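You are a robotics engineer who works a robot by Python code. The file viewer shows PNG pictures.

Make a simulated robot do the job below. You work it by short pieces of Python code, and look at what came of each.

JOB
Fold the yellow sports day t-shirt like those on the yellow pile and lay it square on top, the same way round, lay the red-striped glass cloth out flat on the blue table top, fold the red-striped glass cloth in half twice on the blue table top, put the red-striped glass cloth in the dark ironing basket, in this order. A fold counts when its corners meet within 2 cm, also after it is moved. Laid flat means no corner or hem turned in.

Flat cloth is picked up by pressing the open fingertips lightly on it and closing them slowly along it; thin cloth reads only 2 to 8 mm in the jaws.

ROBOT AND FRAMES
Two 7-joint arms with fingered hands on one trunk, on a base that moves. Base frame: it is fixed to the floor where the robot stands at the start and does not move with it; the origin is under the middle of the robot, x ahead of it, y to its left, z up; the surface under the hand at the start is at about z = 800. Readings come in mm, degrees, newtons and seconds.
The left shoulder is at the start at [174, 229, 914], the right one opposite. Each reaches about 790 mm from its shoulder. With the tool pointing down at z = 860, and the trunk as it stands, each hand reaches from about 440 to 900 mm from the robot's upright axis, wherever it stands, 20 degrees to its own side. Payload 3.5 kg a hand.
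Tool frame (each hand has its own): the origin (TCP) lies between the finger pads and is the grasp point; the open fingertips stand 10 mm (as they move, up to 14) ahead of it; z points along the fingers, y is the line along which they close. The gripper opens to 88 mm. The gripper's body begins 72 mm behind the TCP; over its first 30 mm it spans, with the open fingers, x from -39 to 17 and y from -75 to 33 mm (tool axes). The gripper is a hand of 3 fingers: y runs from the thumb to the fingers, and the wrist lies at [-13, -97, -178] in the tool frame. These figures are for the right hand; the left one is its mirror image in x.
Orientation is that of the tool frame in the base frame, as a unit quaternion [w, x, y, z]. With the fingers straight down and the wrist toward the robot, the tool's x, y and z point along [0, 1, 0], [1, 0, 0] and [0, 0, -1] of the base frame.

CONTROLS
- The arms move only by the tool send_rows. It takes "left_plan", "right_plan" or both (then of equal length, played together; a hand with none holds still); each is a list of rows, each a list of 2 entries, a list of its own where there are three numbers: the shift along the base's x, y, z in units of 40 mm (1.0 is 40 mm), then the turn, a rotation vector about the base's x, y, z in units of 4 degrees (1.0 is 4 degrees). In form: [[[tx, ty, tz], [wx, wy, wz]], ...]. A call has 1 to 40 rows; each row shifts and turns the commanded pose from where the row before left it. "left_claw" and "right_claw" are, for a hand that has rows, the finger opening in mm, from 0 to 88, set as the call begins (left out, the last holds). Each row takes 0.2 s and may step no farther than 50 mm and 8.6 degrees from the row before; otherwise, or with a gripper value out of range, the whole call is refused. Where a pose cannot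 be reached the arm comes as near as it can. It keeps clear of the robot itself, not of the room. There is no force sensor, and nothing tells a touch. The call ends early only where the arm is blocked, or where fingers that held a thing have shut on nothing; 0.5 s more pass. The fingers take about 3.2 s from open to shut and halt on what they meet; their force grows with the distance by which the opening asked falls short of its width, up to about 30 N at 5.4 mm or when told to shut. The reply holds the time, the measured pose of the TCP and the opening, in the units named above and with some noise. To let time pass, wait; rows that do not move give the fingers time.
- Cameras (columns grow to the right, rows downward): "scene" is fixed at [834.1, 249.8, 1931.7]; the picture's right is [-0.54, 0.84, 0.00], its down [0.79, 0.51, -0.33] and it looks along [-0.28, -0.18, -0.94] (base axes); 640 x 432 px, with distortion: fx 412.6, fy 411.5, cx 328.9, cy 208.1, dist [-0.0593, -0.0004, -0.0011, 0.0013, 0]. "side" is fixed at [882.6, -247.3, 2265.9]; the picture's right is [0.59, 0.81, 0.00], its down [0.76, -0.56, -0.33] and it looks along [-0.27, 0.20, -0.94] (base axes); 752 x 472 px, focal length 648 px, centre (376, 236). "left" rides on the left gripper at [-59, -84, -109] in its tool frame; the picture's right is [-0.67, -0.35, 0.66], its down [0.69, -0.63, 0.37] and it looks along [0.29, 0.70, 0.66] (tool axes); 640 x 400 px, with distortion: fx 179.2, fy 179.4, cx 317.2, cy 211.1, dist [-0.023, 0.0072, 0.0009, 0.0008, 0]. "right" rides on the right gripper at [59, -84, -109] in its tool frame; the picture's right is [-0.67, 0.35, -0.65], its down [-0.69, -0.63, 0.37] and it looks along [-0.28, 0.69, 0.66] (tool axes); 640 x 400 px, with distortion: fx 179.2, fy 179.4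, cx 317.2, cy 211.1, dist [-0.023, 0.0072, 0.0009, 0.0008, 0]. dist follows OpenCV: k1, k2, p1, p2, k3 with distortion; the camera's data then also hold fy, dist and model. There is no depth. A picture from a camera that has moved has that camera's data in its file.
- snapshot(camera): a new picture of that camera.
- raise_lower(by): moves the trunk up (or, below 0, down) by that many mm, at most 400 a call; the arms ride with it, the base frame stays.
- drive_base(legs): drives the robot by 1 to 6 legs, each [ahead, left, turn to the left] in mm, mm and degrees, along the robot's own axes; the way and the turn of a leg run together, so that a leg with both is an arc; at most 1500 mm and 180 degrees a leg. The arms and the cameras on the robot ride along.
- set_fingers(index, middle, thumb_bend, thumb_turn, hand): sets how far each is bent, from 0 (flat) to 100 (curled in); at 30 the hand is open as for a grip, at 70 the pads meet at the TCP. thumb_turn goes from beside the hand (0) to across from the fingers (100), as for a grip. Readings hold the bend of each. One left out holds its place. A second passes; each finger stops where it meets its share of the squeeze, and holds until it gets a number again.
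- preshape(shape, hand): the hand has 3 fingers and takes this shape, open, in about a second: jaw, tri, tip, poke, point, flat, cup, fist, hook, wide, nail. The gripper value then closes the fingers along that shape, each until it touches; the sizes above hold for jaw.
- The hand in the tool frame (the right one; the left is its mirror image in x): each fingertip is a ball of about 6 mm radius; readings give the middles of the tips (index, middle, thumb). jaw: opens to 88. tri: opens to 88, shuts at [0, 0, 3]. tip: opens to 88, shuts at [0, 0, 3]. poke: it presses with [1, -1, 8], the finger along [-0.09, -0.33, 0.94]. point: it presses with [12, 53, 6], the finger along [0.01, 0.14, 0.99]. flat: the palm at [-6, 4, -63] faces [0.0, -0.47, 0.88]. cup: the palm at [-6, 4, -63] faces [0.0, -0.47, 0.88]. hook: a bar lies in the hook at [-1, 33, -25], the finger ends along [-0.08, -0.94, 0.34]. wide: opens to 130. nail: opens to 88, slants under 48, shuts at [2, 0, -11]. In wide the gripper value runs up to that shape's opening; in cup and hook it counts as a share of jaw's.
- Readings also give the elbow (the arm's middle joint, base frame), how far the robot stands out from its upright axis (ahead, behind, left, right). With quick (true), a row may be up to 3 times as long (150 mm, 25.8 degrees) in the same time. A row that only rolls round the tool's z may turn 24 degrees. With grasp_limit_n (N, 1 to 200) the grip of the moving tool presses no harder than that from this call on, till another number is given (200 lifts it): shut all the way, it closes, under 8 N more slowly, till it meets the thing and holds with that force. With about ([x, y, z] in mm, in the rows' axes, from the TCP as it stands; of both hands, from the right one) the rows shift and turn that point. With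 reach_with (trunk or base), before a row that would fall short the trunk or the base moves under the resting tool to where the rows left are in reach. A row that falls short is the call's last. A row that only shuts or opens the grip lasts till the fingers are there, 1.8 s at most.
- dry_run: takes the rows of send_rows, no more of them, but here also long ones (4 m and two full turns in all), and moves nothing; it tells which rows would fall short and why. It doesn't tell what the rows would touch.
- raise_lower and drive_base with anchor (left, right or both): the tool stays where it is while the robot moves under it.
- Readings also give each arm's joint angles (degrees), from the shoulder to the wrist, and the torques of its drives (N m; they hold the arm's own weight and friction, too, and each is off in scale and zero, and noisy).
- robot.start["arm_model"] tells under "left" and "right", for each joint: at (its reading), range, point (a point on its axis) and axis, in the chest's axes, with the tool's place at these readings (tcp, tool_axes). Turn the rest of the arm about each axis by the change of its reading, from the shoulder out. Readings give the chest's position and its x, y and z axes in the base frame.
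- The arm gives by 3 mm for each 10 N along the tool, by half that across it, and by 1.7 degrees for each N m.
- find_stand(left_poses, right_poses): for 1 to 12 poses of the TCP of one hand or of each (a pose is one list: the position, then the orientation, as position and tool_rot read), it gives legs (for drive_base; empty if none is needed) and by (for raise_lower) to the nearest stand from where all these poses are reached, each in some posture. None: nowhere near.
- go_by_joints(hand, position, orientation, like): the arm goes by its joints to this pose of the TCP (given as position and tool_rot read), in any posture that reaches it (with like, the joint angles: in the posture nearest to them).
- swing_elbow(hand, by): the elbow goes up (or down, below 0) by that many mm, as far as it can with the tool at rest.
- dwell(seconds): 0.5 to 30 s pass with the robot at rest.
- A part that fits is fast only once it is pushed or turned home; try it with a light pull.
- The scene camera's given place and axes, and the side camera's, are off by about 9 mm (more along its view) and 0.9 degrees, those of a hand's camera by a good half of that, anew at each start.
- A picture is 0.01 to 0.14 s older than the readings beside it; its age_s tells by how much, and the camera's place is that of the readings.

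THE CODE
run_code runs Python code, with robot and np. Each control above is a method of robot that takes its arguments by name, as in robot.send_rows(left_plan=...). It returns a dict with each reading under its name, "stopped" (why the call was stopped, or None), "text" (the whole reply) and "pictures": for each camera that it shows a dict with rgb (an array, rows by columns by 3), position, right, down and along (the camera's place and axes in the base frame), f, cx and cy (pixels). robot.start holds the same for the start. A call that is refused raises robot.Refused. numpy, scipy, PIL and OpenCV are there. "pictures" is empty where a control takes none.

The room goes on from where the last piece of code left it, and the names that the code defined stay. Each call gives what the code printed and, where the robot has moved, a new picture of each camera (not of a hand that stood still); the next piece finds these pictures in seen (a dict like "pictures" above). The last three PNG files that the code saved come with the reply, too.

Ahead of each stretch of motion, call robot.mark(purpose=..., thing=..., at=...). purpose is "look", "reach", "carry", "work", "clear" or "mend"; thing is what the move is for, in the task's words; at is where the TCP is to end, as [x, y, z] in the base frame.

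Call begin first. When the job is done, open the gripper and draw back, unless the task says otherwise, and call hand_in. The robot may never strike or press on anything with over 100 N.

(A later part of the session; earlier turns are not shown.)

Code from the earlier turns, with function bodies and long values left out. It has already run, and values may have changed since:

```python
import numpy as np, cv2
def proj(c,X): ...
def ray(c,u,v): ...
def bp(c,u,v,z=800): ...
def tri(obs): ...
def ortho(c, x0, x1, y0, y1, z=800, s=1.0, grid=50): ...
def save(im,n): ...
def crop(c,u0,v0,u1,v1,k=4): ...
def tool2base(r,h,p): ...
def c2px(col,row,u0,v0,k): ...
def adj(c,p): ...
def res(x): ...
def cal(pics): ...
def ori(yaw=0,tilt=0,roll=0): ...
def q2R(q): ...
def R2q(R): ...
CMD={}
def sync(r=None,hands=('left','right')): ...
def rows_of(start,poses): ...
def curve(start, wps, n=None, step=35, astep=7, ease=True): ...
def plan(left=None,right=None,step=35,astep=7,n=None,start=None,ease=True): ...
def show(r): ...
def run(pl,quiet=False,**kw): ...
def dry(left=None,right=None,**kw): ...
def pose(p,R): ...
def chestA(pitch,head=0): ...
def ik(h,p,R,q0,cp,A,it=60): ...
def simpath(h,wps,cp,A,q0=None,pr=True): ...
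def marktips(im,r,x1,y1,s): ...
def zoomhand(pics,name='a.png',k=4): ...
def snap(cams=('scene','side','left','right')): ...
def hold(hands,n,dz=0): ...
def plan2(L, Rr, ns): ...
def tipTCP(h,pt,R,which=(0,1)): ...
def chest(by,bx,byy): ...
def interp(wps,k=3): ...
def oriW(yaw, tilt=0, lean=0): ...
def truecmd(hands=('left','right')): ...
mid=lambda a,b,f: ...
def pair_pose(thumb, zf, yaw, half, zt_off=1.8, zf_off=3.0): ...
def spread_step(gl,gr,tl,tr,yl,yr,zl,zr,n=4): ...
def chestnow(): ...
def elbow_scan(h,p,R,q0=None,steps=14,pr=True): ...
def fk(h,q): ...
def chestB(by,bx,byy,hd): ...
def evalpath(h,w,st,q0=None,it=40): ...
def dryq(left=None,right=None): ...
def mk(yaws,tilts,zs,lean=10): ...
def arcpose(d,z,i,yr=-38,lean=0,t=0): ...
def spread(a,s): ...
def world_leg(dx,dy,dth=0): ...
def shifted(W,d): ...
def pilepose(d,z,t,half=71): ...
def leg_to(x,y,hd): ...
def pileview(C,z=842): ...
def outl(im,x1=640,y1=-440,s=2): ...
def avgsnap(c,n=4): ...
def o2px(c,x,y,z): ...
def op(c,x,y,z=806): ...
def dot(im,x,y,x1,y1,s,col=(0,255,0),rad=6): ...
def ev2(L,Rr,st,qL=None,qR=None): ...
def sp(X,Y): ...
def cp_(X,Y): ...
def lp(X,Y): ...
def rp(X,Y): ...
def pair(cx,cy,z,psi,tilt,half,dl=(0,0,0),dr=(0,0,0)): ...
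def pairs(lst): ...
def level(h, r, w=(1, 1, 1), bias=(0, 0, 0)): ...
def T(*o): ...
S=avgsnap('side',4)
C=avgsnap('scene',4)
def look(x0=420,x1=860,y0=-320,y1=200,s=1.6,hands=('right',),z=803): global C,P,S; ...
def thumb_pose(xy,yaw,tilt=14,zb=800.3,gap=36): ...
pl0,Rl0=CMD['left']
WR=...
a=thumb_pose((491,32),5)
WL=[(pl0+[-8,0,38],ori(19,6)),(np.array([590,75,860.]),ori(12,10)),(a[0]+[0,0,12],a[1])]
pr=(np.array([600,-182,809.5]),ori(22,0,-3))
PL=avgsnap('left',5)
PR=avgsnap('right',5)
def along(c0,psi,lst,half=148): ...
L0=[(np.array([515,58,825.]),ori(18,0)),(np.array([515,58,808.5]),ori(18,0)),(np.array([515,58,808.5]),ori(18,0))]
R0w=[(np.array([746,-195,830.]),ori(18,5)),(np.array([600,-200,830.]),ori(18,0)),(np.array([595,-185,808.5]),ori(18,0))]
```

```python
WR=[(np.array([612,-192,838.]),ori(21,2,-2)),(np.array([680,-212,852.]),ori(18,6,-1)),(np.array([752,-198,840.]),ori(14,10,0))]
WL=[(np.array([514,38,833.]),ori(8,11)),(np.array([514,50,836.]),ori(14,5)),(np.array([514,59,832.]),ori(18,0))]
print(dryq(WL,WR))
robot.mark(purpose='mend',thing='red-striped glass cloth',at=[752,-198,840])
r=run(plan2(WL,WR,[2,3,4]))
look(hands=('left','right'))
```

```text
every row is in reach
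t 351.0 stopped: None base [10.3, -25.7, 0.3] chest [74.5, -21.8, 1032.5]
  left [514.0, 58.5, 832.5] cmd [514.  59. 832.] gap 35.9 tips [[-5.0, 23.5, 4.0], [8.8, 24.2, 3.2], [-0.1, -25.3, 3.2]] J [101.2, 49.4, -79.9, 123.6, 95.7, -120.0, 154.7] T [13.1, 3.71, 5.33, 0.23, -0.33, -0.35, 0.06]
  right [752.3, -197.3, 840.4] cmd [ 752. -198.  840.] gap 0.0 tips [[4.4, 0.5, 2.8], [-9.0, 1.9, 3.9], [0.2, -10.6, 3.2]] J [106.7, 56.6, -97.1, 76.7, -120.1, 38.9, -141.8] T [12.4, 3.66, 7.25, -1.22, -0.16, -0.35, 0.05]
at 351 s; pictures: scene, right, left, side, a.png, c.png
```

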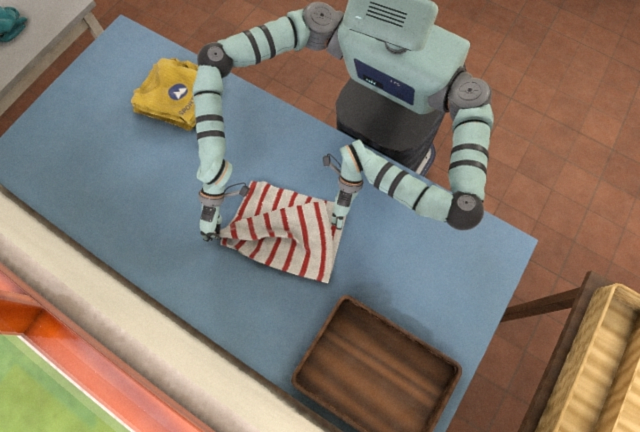

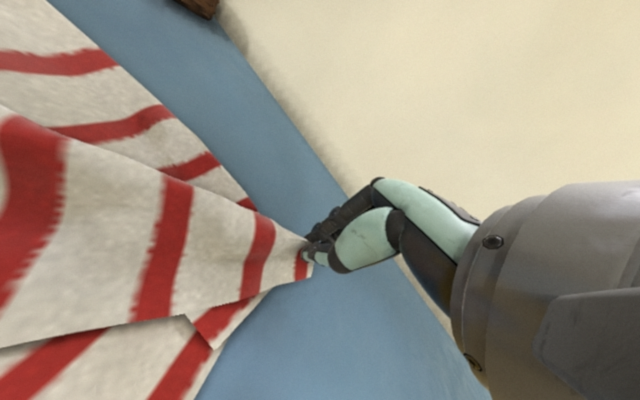

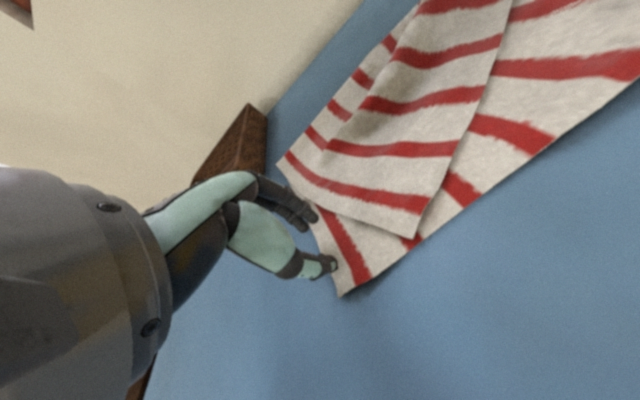

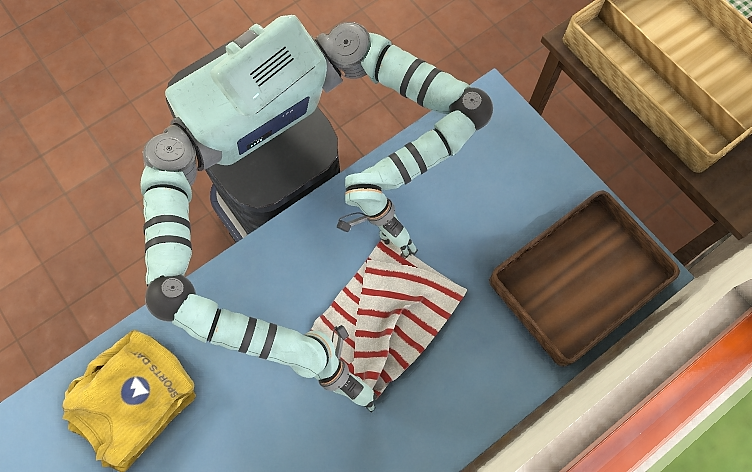

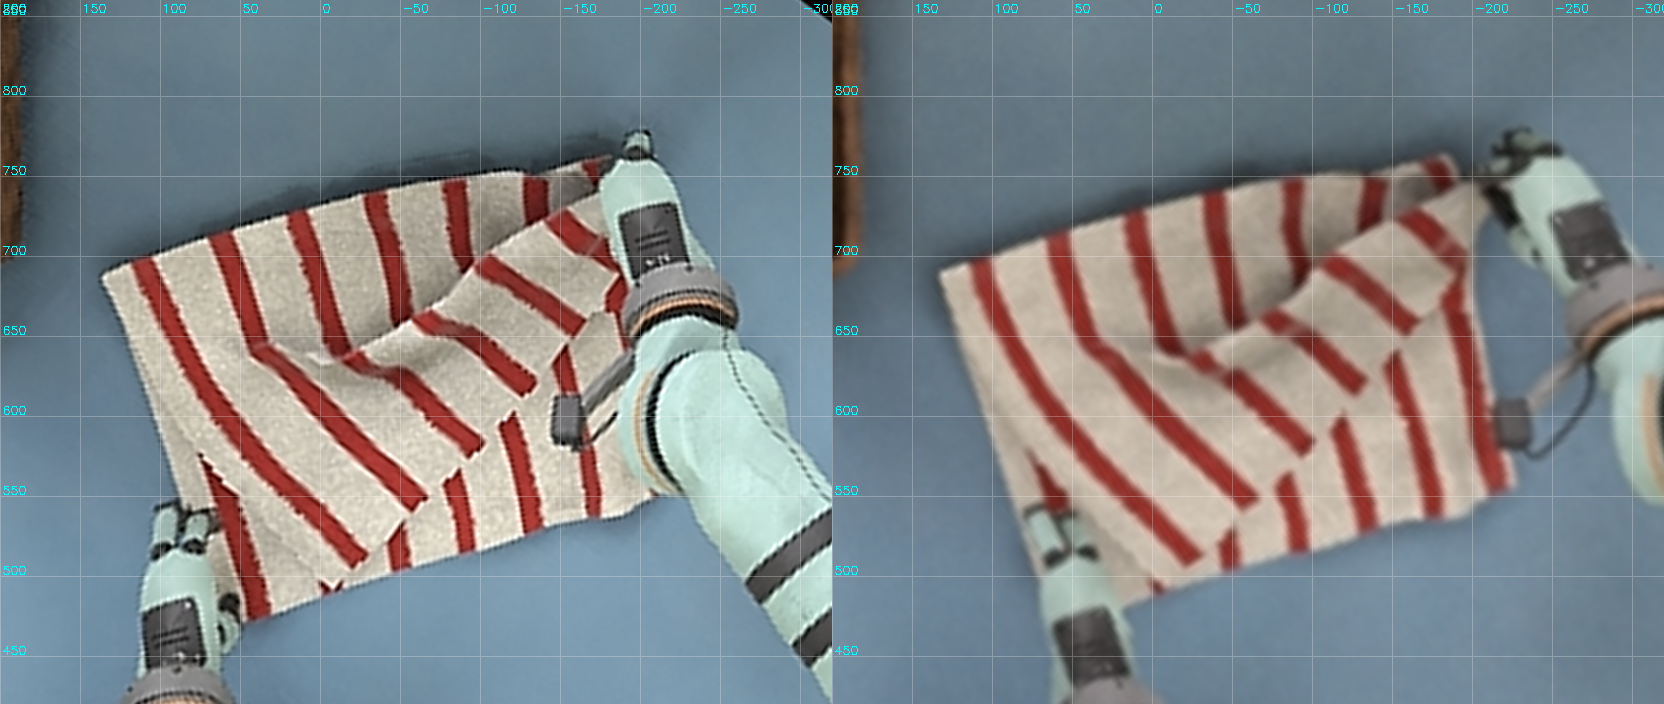

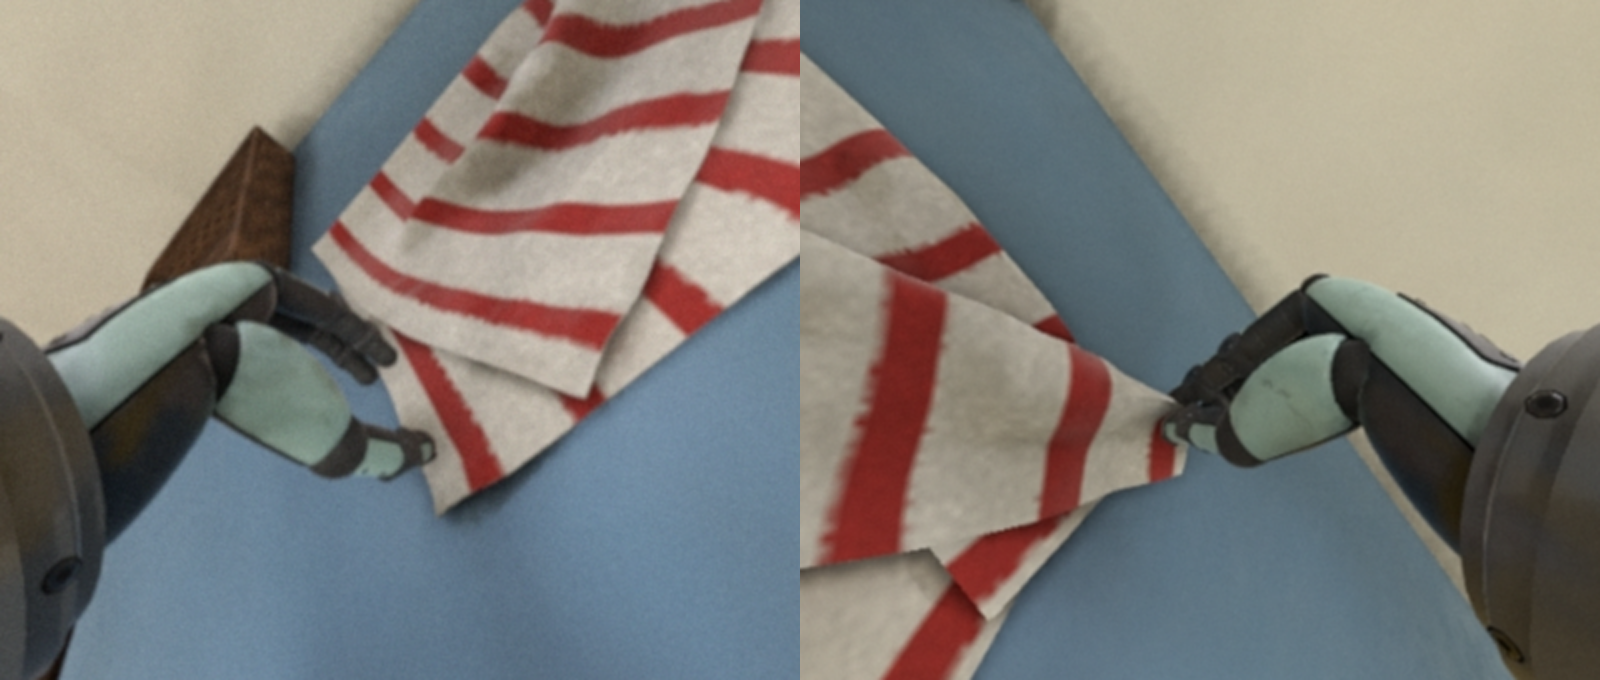

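```python
robot.mark(purpose='mend',thing='red-striped glass cloth',at=[591,-200,830])
p0,Rr0=CMD['right']
WR=[(p0,Rr0),(p0+[0,0,22],Rr0),(np.array([670,-203,872.]),ori(13,5,-3)),(np.array([591,-200,830.]),ori(13,0,-5))]
print(dryq(None,WR))
r=run(plan2(None,WR,[4,3,3,4]),right_claw=36)
look(hands=None)
PL=avgsnap('left',4); PR=avgsnap('right',4)
save(np.hstack([ortho(PL,440,600,-30,130,z=801.5,s=5,grid=10),ortho(PR,520,680,-270,-110,z=801.5,s=5,grid=10)]),'b.png')
```

```text
every row is in reach
t 355.1 stopped: None base [10.3, -25.7, 0.3] chest [74.1, -22.1, 1032.3]
  left [514.3, 58.8, 832.2] cmd [514.  59. 832.] gap 35.9 tips [[-5.0, 23.5, 4.0], [8.8, 24.2, 3.2], [-0.1, -25.3, 3.2]] J [101.1, 49.5, -79.9, 123.5, 95.6, -120.0, 154.5] T [12.89, 3.52, 5.36, 0.09, -0.35, -0.29, 0.04]
  right [591.1, -199.9, 829.8] cmd [ 591. -200.  830.] gap 37.0 tips [[5.8, 24.0, 3.2], [-8.8, 24.5, 3.3], [-0.2, -25.0, 2.1]] J [115.7, 70.4, -105.5, 116.0, -139.2, 60.5, -123.3] T [10.23, 2.28, 7.02, -1.14, -0.16, -0.19, -0.01]
at 355 s; pictures: scene, right, side, a.png, b.png
```

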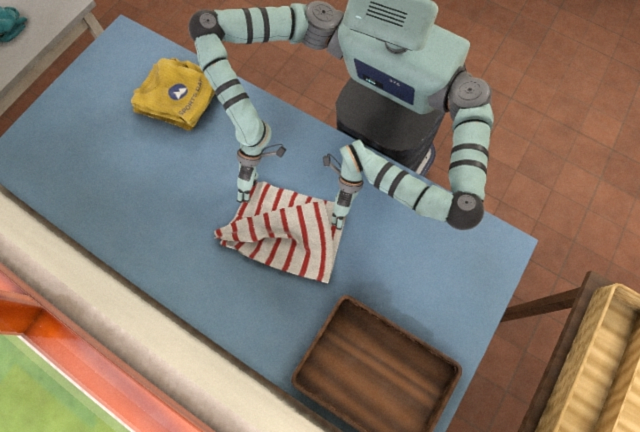

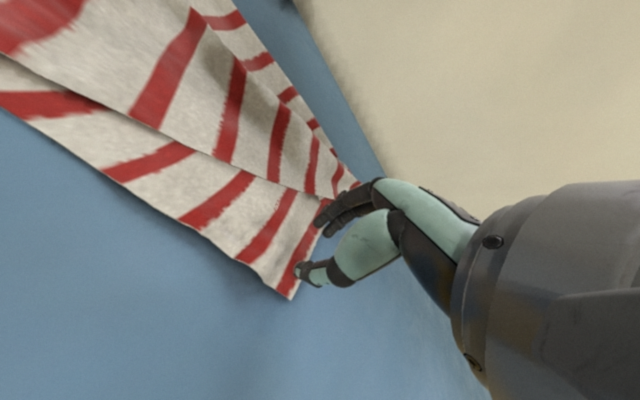

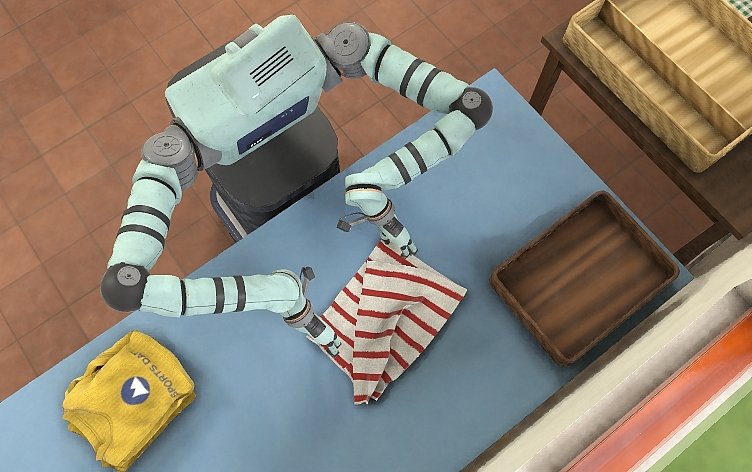

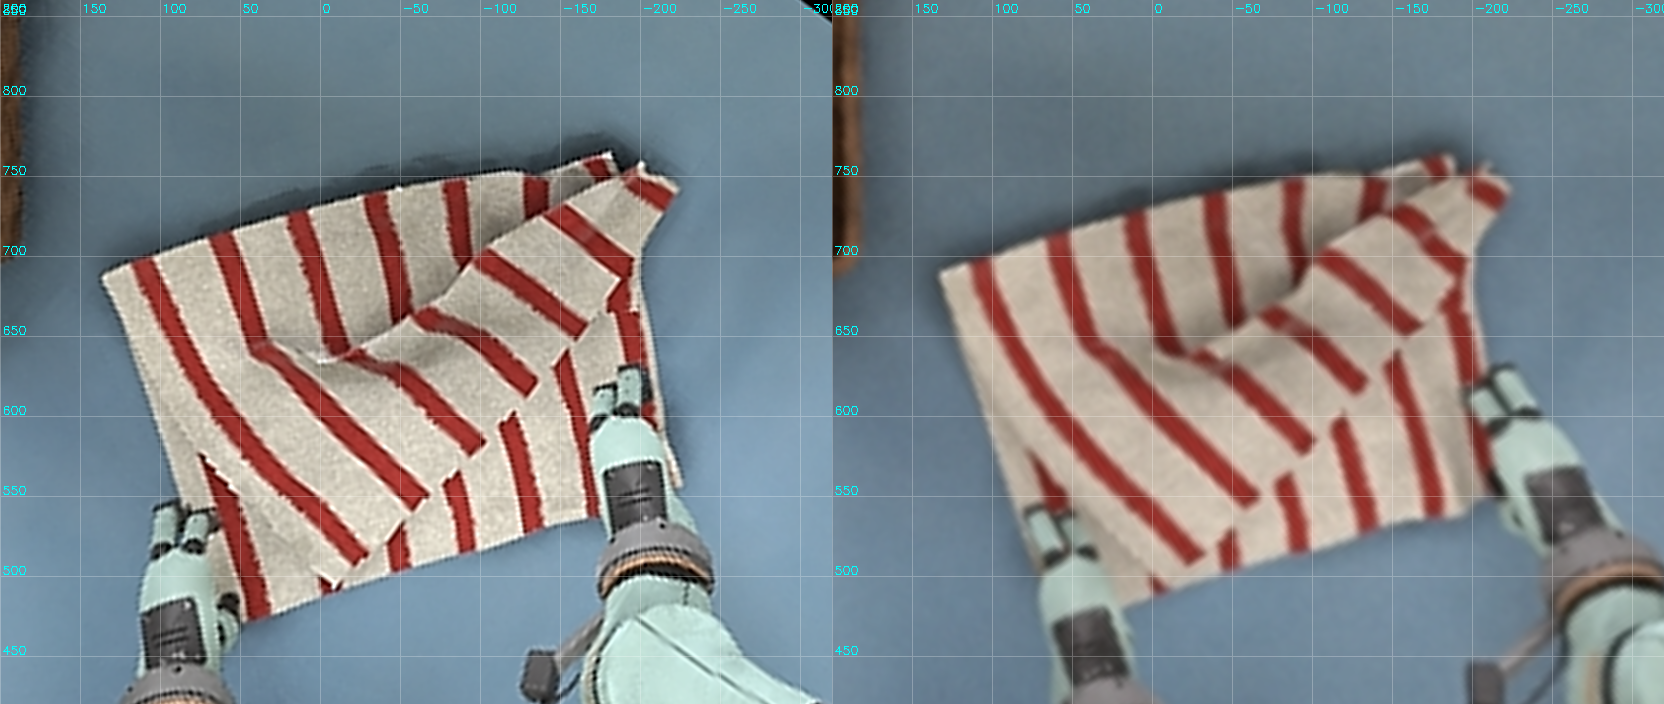

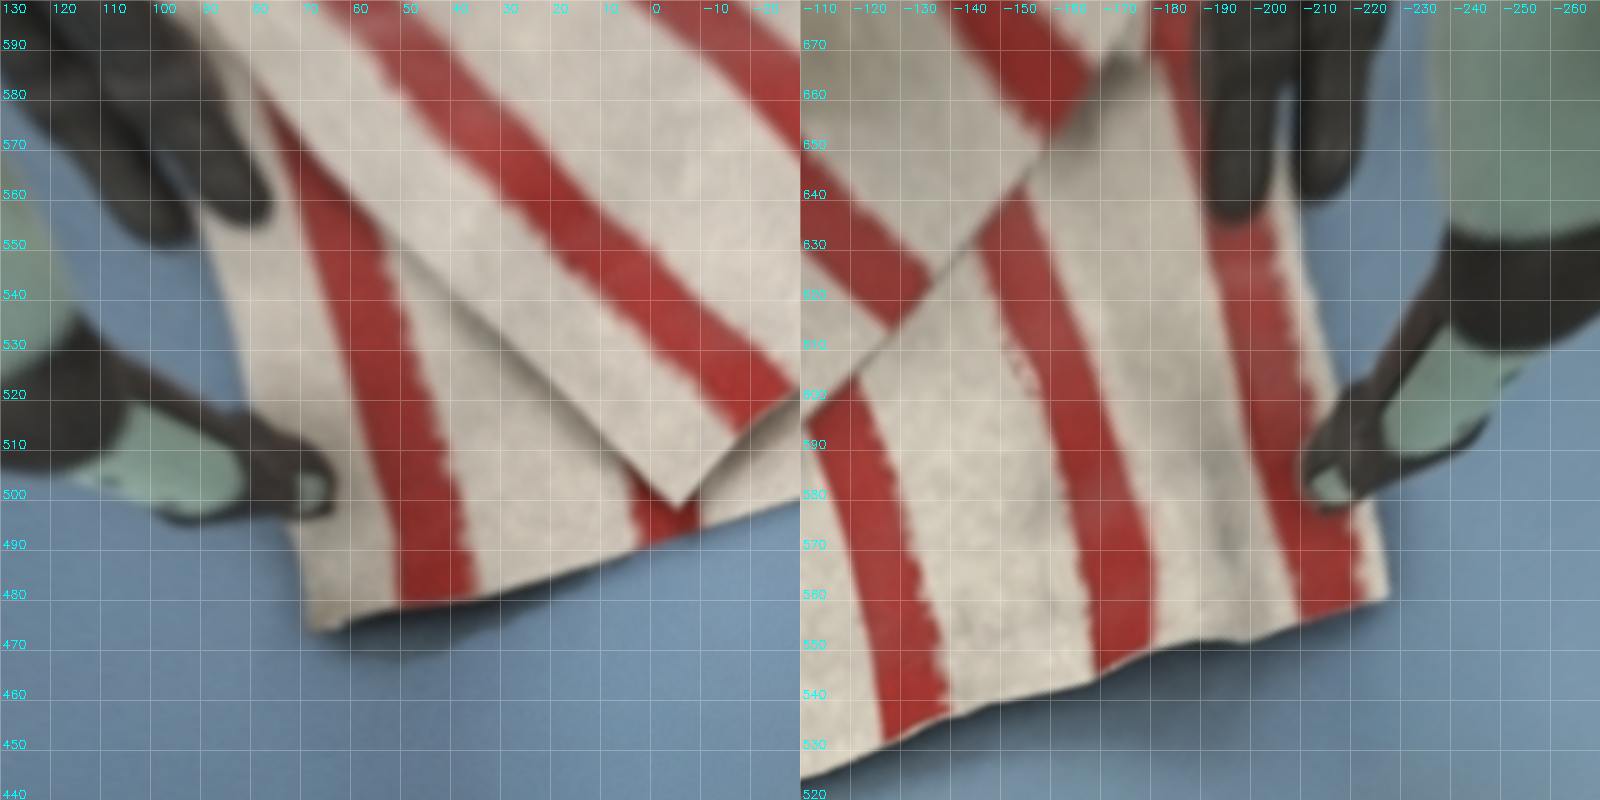

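```python
pL=np.array([512.5,57.8,808.4]); pR=np.array([593.4,-199.9,808.4])
robot.mark(purpose='reach',thing='red-striped glass cloth',at=pR.round().tolist())
r=run(plan2([(pL+[0,0,6],ori(17,0)),(pL,ori(17,0))],[(pR+[0,0,6],ori(12,0,-5)),(pR,ori(12,0,-5))],[2,2]))
r=run(hold(('left','right'),8),left_claw=0,right_claw=0)
look(hands=('left','right'))
```

```text
t 356.4 stopped: None base [10.3, -25.7, 0.3] chest [72.8, -22.1, 1032.6]
  left [512.2, 57.3, 810.8] cmd [512.5  57.8 808.4] gap 35.9 tips [[-5.0, 23.5, 4.0], [8.8, 24.2, 3.2], [-0.1, -23.9, 3.3]] J [98.2, 48.3, -81.0, 123.0, 91.2, -118.7, 153.7] T [10.45, 3.1, 4.04, 0.31, 0.28, 0.21, -0.04]
  right [593.4, -199.5, 810.3] cmd [ 593.4 -199.9  808.4] gap 37.0 tips [[5.8, 24.0, 3.2], [-8.8, 24.5, 3.3], [-0.2, -25.0, 2.1]] J [112.9, 68.6, -105.7, 114.6, -142.4, 60.0, -120.4] T [8.58, 1.04, 5.25, -0.44, 0.12, -0.11, -0.02]
t 359.9 stopped: None base [10.3, -25.7, 0.3] chest [72.3, -21.9, 1032.5]
  left [511.9, 57.3, 811.1] cmd [512.5  57.8 808.4] gap 0.0 tips [[-5.2, 1.8, 2.2], [10.5, 0.7, 2.9], [0.1, -6.1, 3.0]] J [98.2, 48.3, -80.9, 122.9, 91.2, -118.6, 153.6] T [10.58, 3.23, 3.77, 0.09, 0.07, -0.08, -0.02]
  right [593.3, -199.1, 811.2] cmd [ 593.4 -199.9  808.4] gap 0.0 tips [[6.5, 2.9, 4.1], [-9.5, 3.9, 3.8], [-1.2, -7.2, 4.4]] J [112.9, 68.6, -105.6, 114.5, -142.1, 59.9, -120.7] T [7.63, 2.04, 3.78, -0.49, 0.06, 0.23, -0.07]
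at 360 s; pictures: scene, right, left, side, a.png, c.png
```

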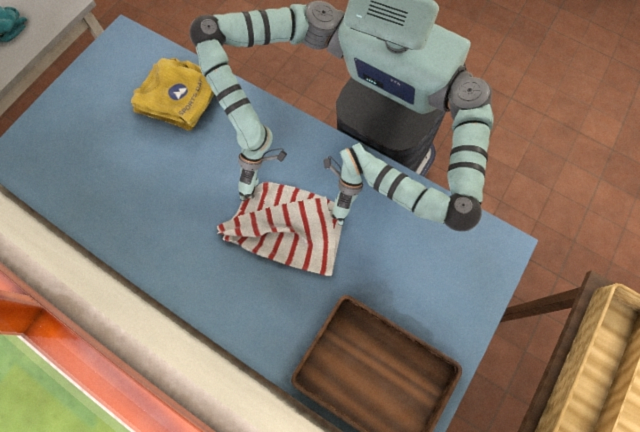

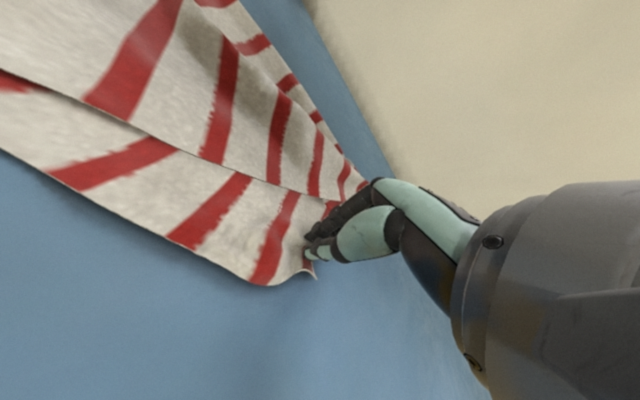

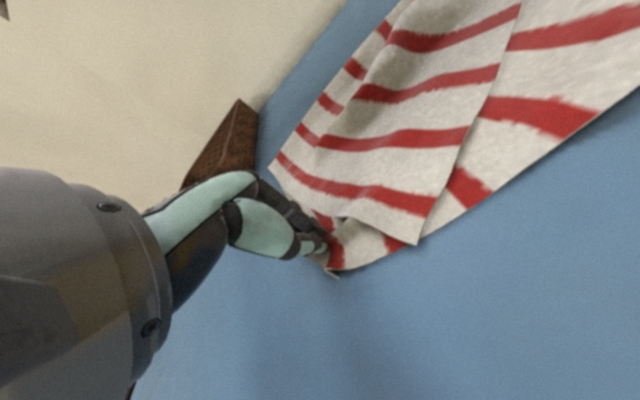

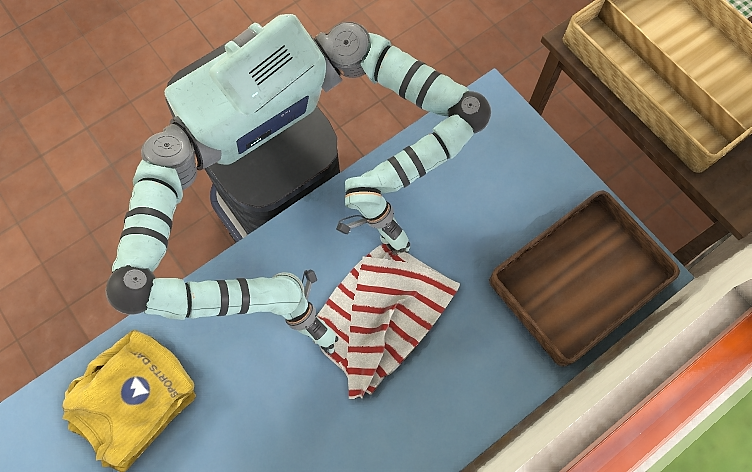

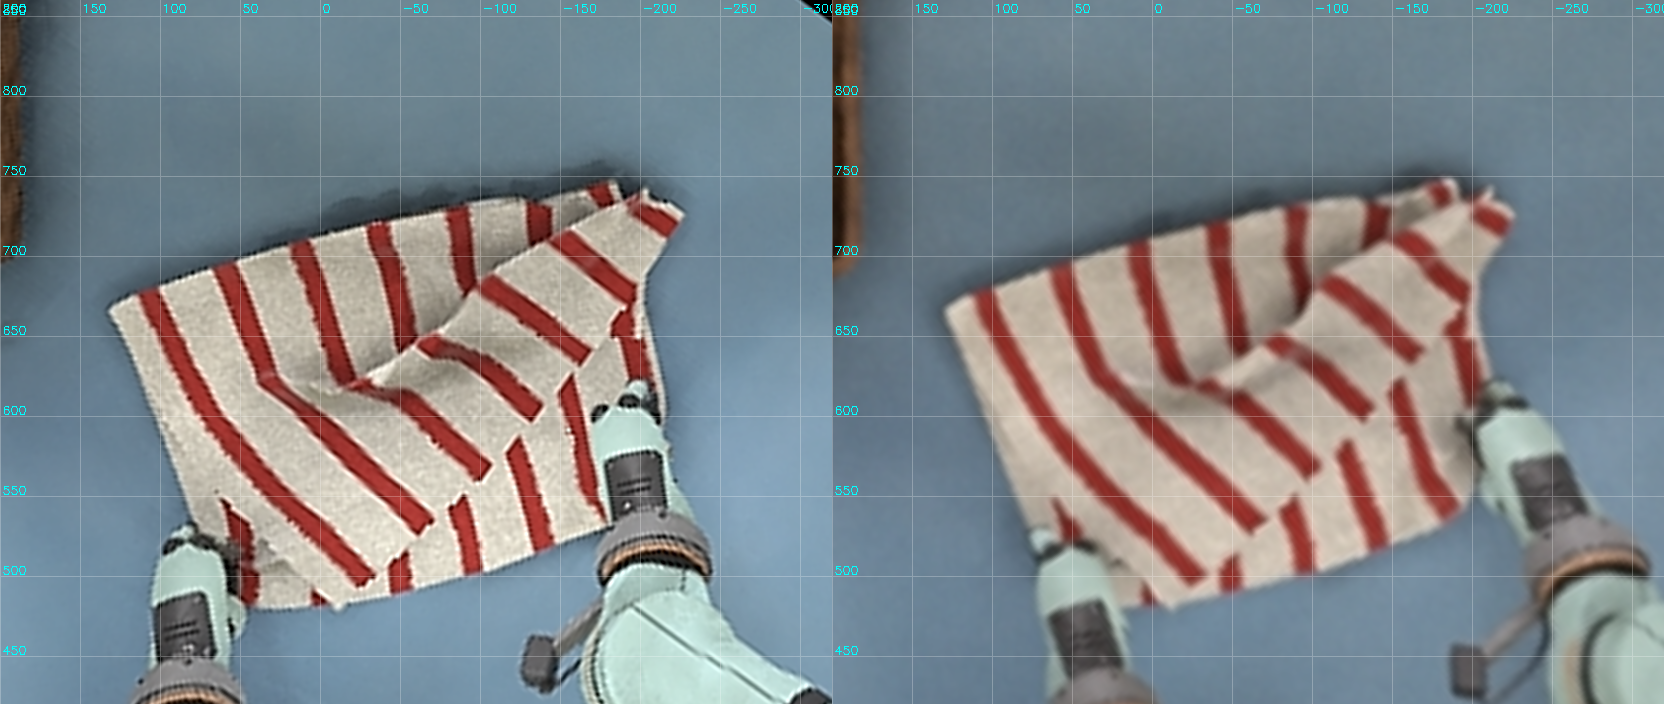

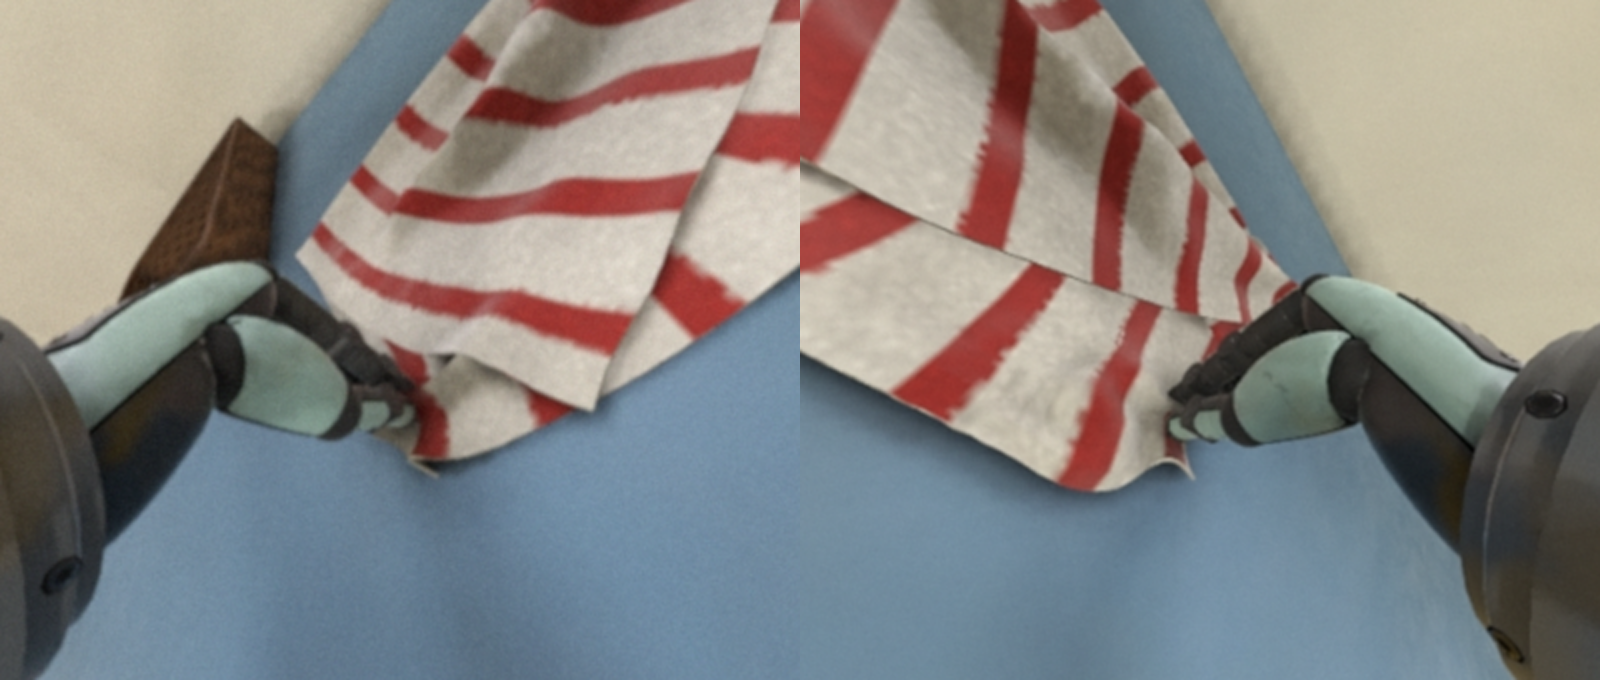

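```python
PL=avgsnap('left',5); PR=avgsnap('right',5)
save(np.hstack([crop(PL,280,200,380,300,8),crop(PR,260,200,360,300,8)]),'a.png')
```

```text
at 360 s; pictures: a.png
```

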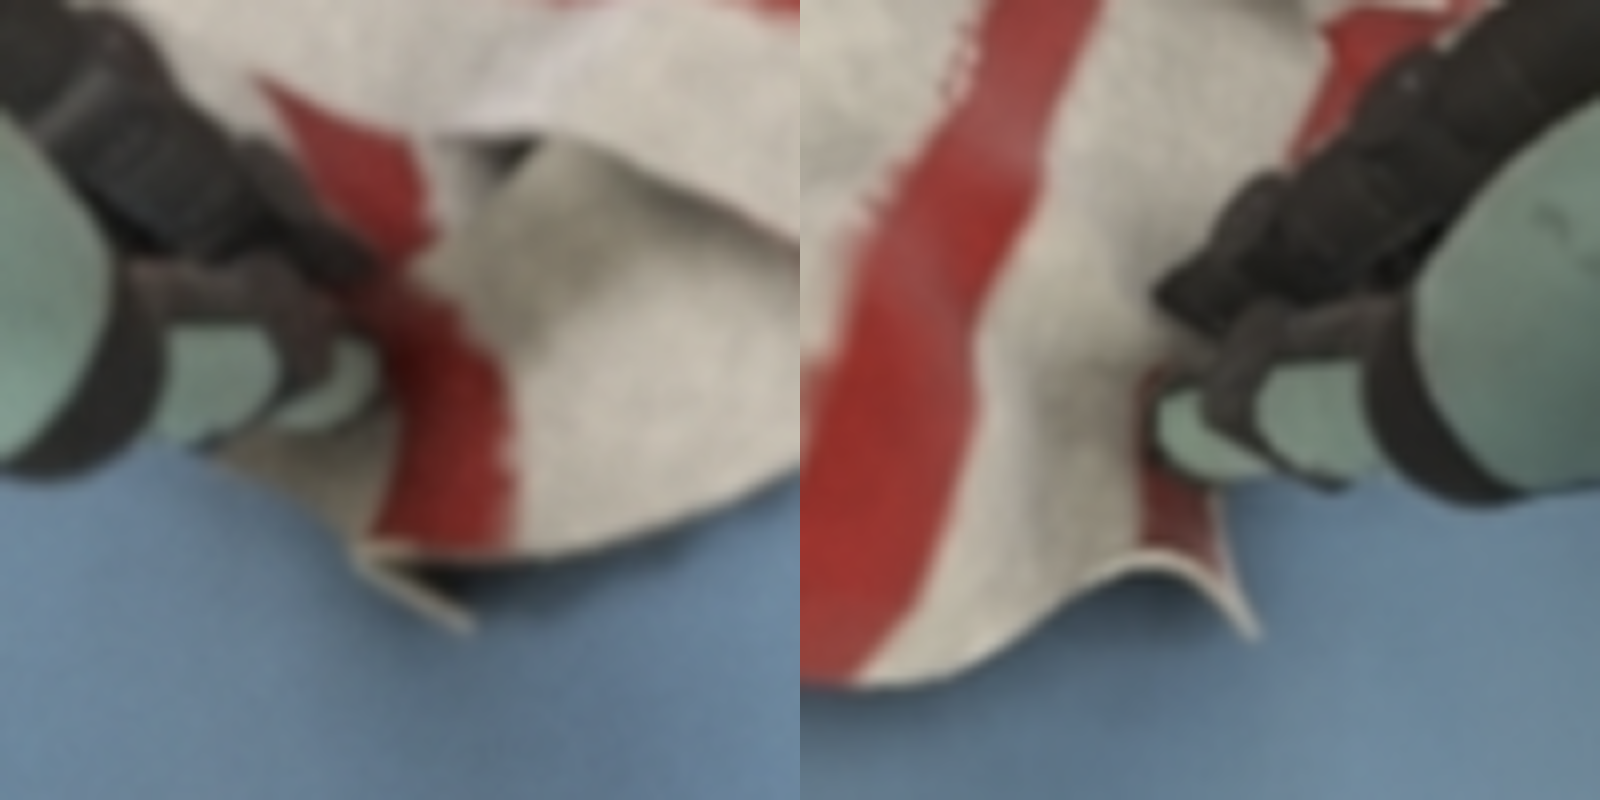

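```python
robot.mark(purpose='mend',thing='red-striped glass cloth',at=[596,-207,850])
r=run(plan2([(pL+[0,0,12],ori(17,0)),(pL+[0,2,42],ori(18,4))],[(pR+[0,0,12],ori(12,0,-5)),(pR+[3,-7,42],ori(15,4,-2))],[2,2]))
PL=avgsnap('left',3); PR=avgsnap('right',3)
save(np.hstack([crop(PL,230,150,430,350,4),crop(PR,210,150,410,350,4)]),'a.png')
```

```text
t 361.3 stopped: None base [10.3, -25.7, 0.3] chest [74.2, -22.1, 1032.2]
  left [512.8, 59.7, 850.7] cmd [512.5  59.8 850.4] gap 0.0 tips [[-5.2, 1.8, 2.2], [10.5, 0.7, 2.9], [0.1, -6.1, 3.0]] J [105.1, 49.7, -81.6, 125.6, 97.5, -122.9, 158.5] T [12.72, 3.27, 5.3, -0.13, -0.26, -0.38, 0.08]
  right [596.8, -206.6, 850.5] cmd [ 596.4 -206.9  850.4] gap 0.0 tips [[6.2, 1.3, 3.4], [-8.7, 2.5, 4.0], [-0.6, -6.1, 4.0]] J [114.8, 75.4, -103.1, 117.2, -138.2, 54.9, -124.5] T [9.78, 2.07, 7.14, -0.62, -0.15, -0.08, -0.02]
at 362 s; pictures: scene, right, left, side, a.png
```

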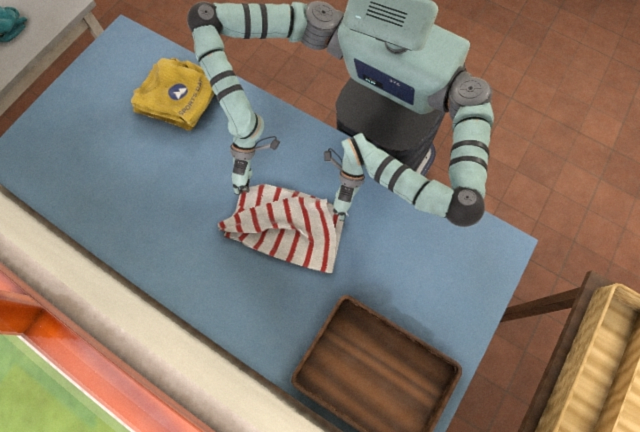

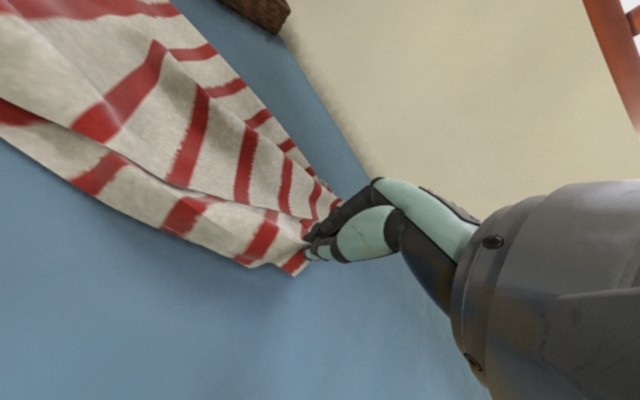

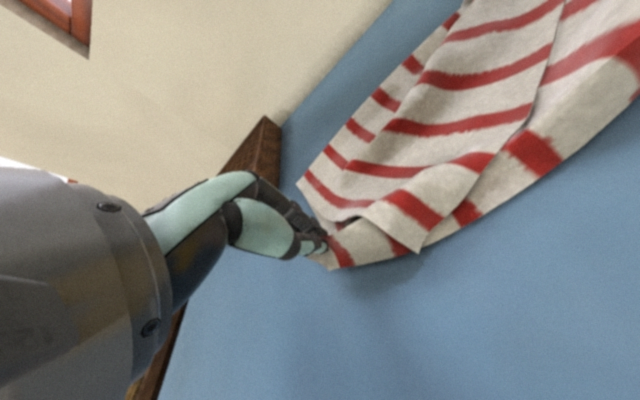

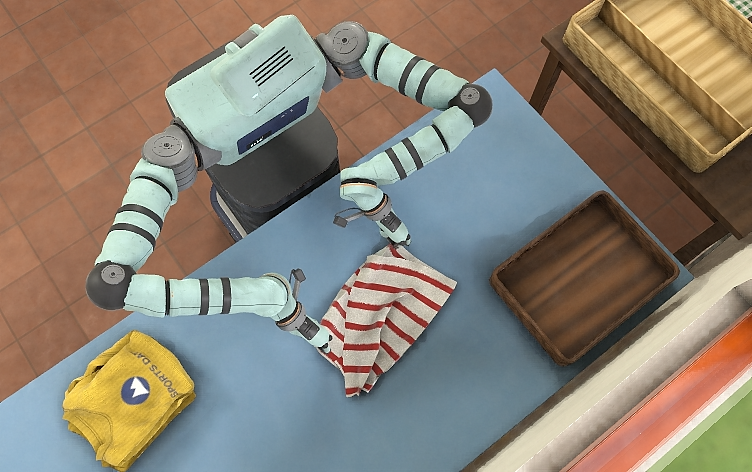

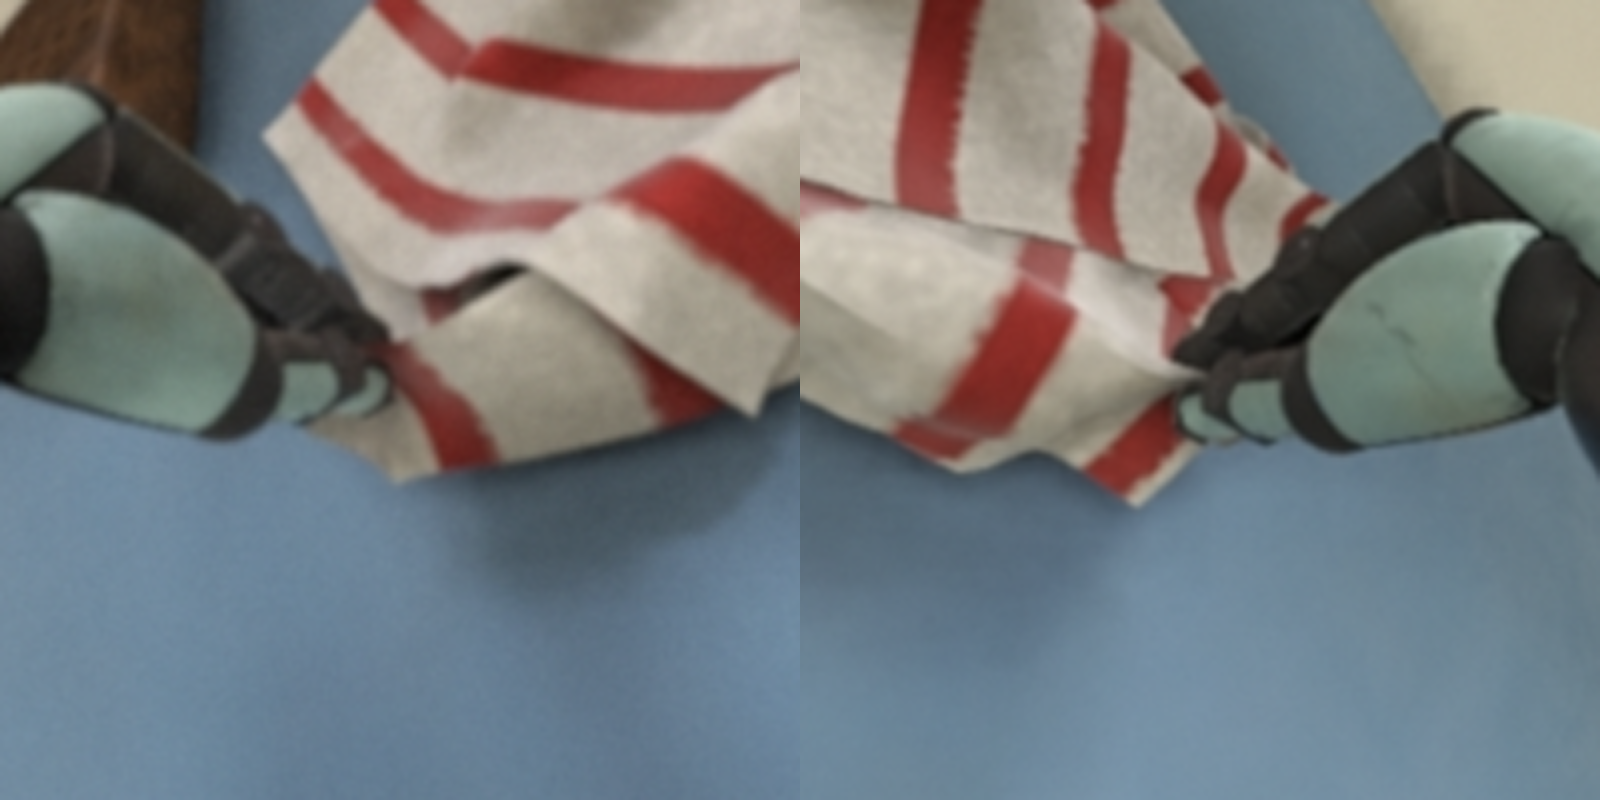

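```python
L,Rr=pairs([(560,-85,950,18,15,143),(548,-103,1100,19,24,145),(526,-121,1255,20,30,145)])
print(dryq(L,Rr))
robot.mark(purpose='mend',thing='red-striped glass cloth',at=Rr[-1][0].round().tolist())
r=run(plan2(L,Rr,[4,4,6]))
S=avgsnap('side',3); C=avgsnap('scene',3)
save(np.hstack([crop(S,250,150,520,420,3),crop(C,160,80,430,350,3)]),'a.png')
```

```text
every row is in reach
t 365.6 stopped: None base [10.3, -25.7, 0.3] chest [72.6, -22.7, 1033.4]
  left [476.5, 15.5, 1255.1] cmd [ 476.4   15.3 1255. ] gap 0.0 tips [[-5.2, 0.1, 3.5], [9.1, -1.4, 1.8], [0.1, -6.1, 3.0]] J [162.4, 47.4, -82.8, 98.1, 134.5, -140.3, 145.8] T [7.86, 2.56, 3.43, -3.77, -0.6, -0.49, 0.04]
  right [575.3, -257.3, 1255.0] cmd [ 575.6 -257.3 1255. ] gap 0.0 tips [[6.2, 1.3, 3.4], [-8.7, 2.5, 4.0], [-0.6, -6.1, 4.0]] J [147.0, 90.5, -84.3, 98.4, -102.0, 70.0, -171.1] T [6.49, -2.54, 5.86, -2.6, -0.17, -0.49, 0.02]
at 367 s; pictures: scene, right, left, side, a.png
```

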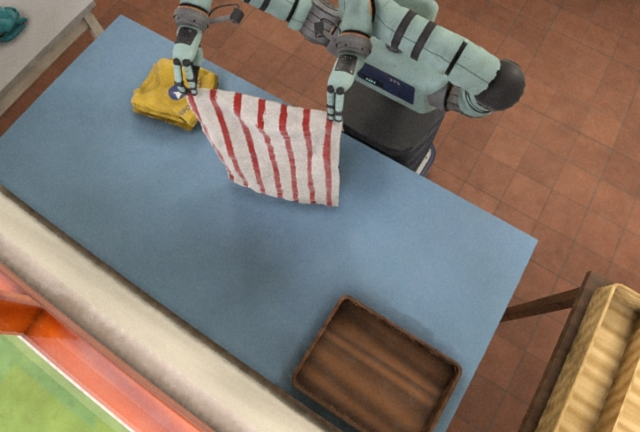

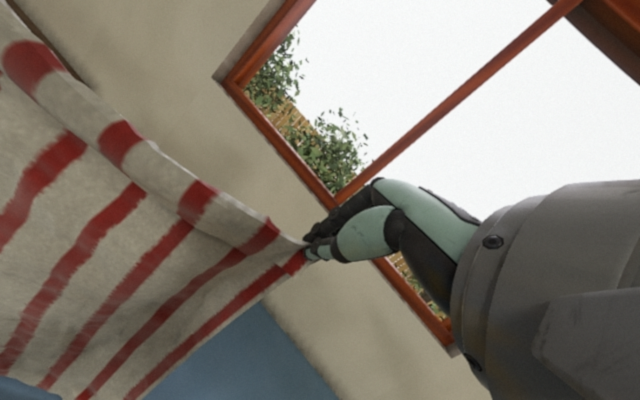

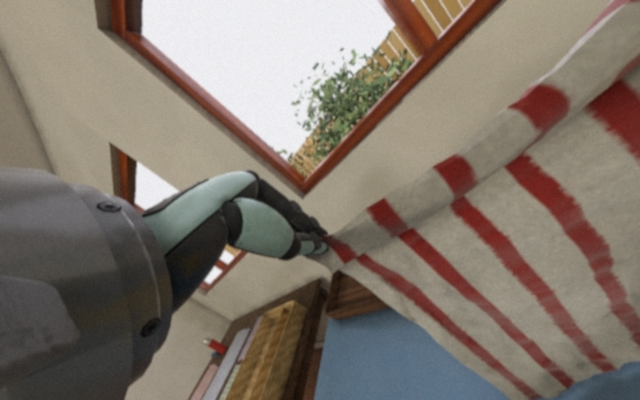

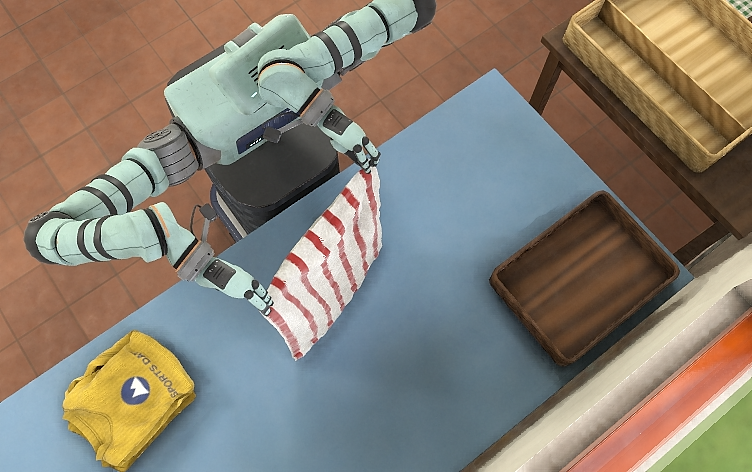

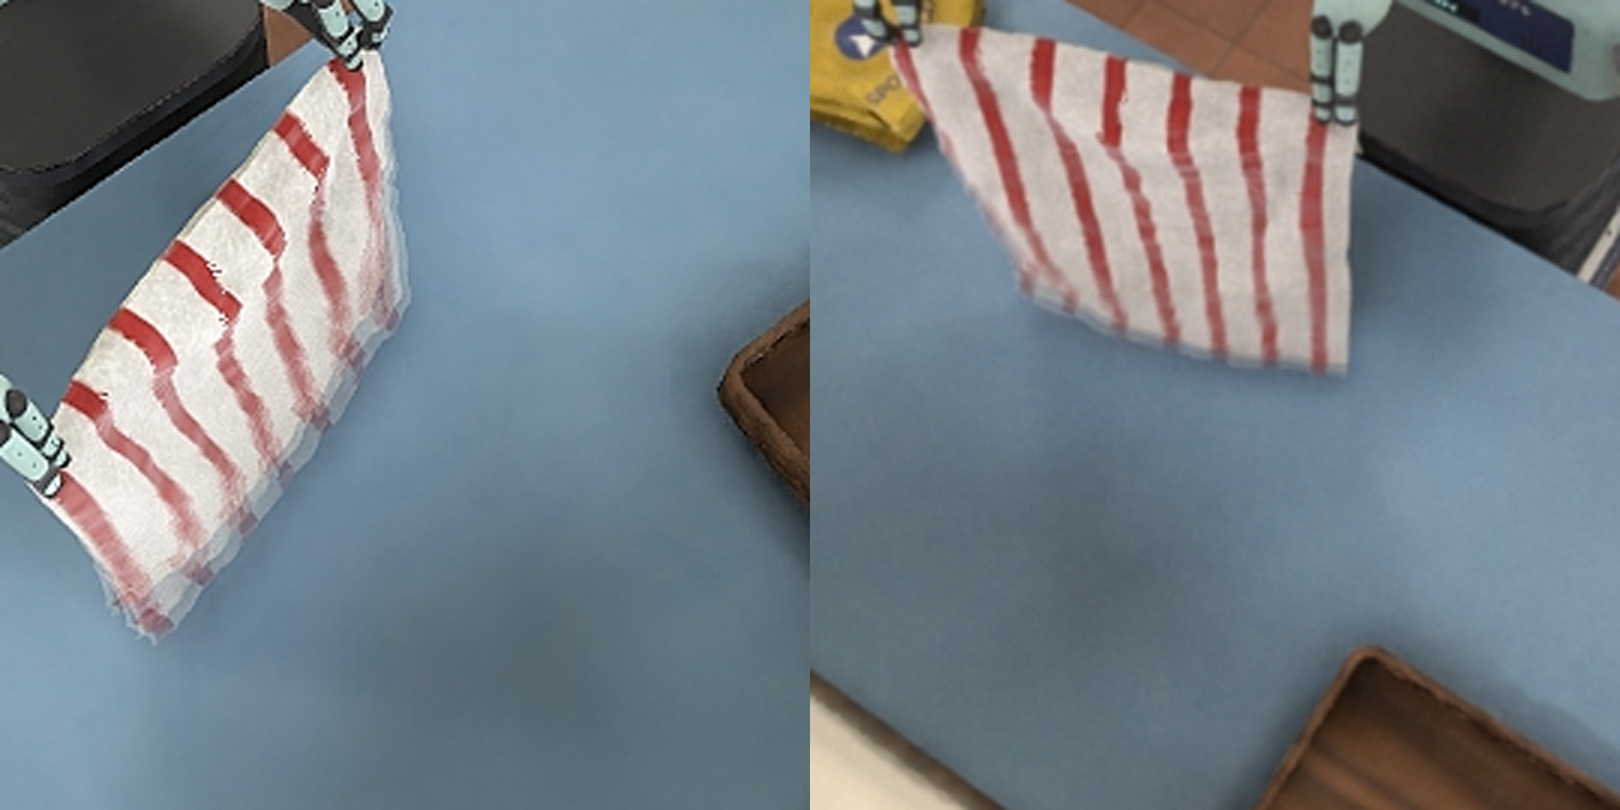

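```python
S=avgsnap('side',1); C=avgsnap('scene',1); P=snap(('left','right'))
S2=avgsnap('side',1)
print(np.abs(S['rgb'].astype(float)-S2['rgb']).mean(), np.abs(S['rgb'][150:380,260:400].astype(float)-S2['rgb'][150:380,260:400]).mean())
save(np.hstack([crop(S,250,150,430,380,4),crop(C,170,40,370,270,4)]),'a.png')
save(np.hstack([crop(P['left'],280,100,640,400,2),crop(P['right'],0,100,360,400,2)]),'b.png')
```

```text
0.9189534123692752 0.908871635610766
at 369 s; pictures: a.png, b.png
```

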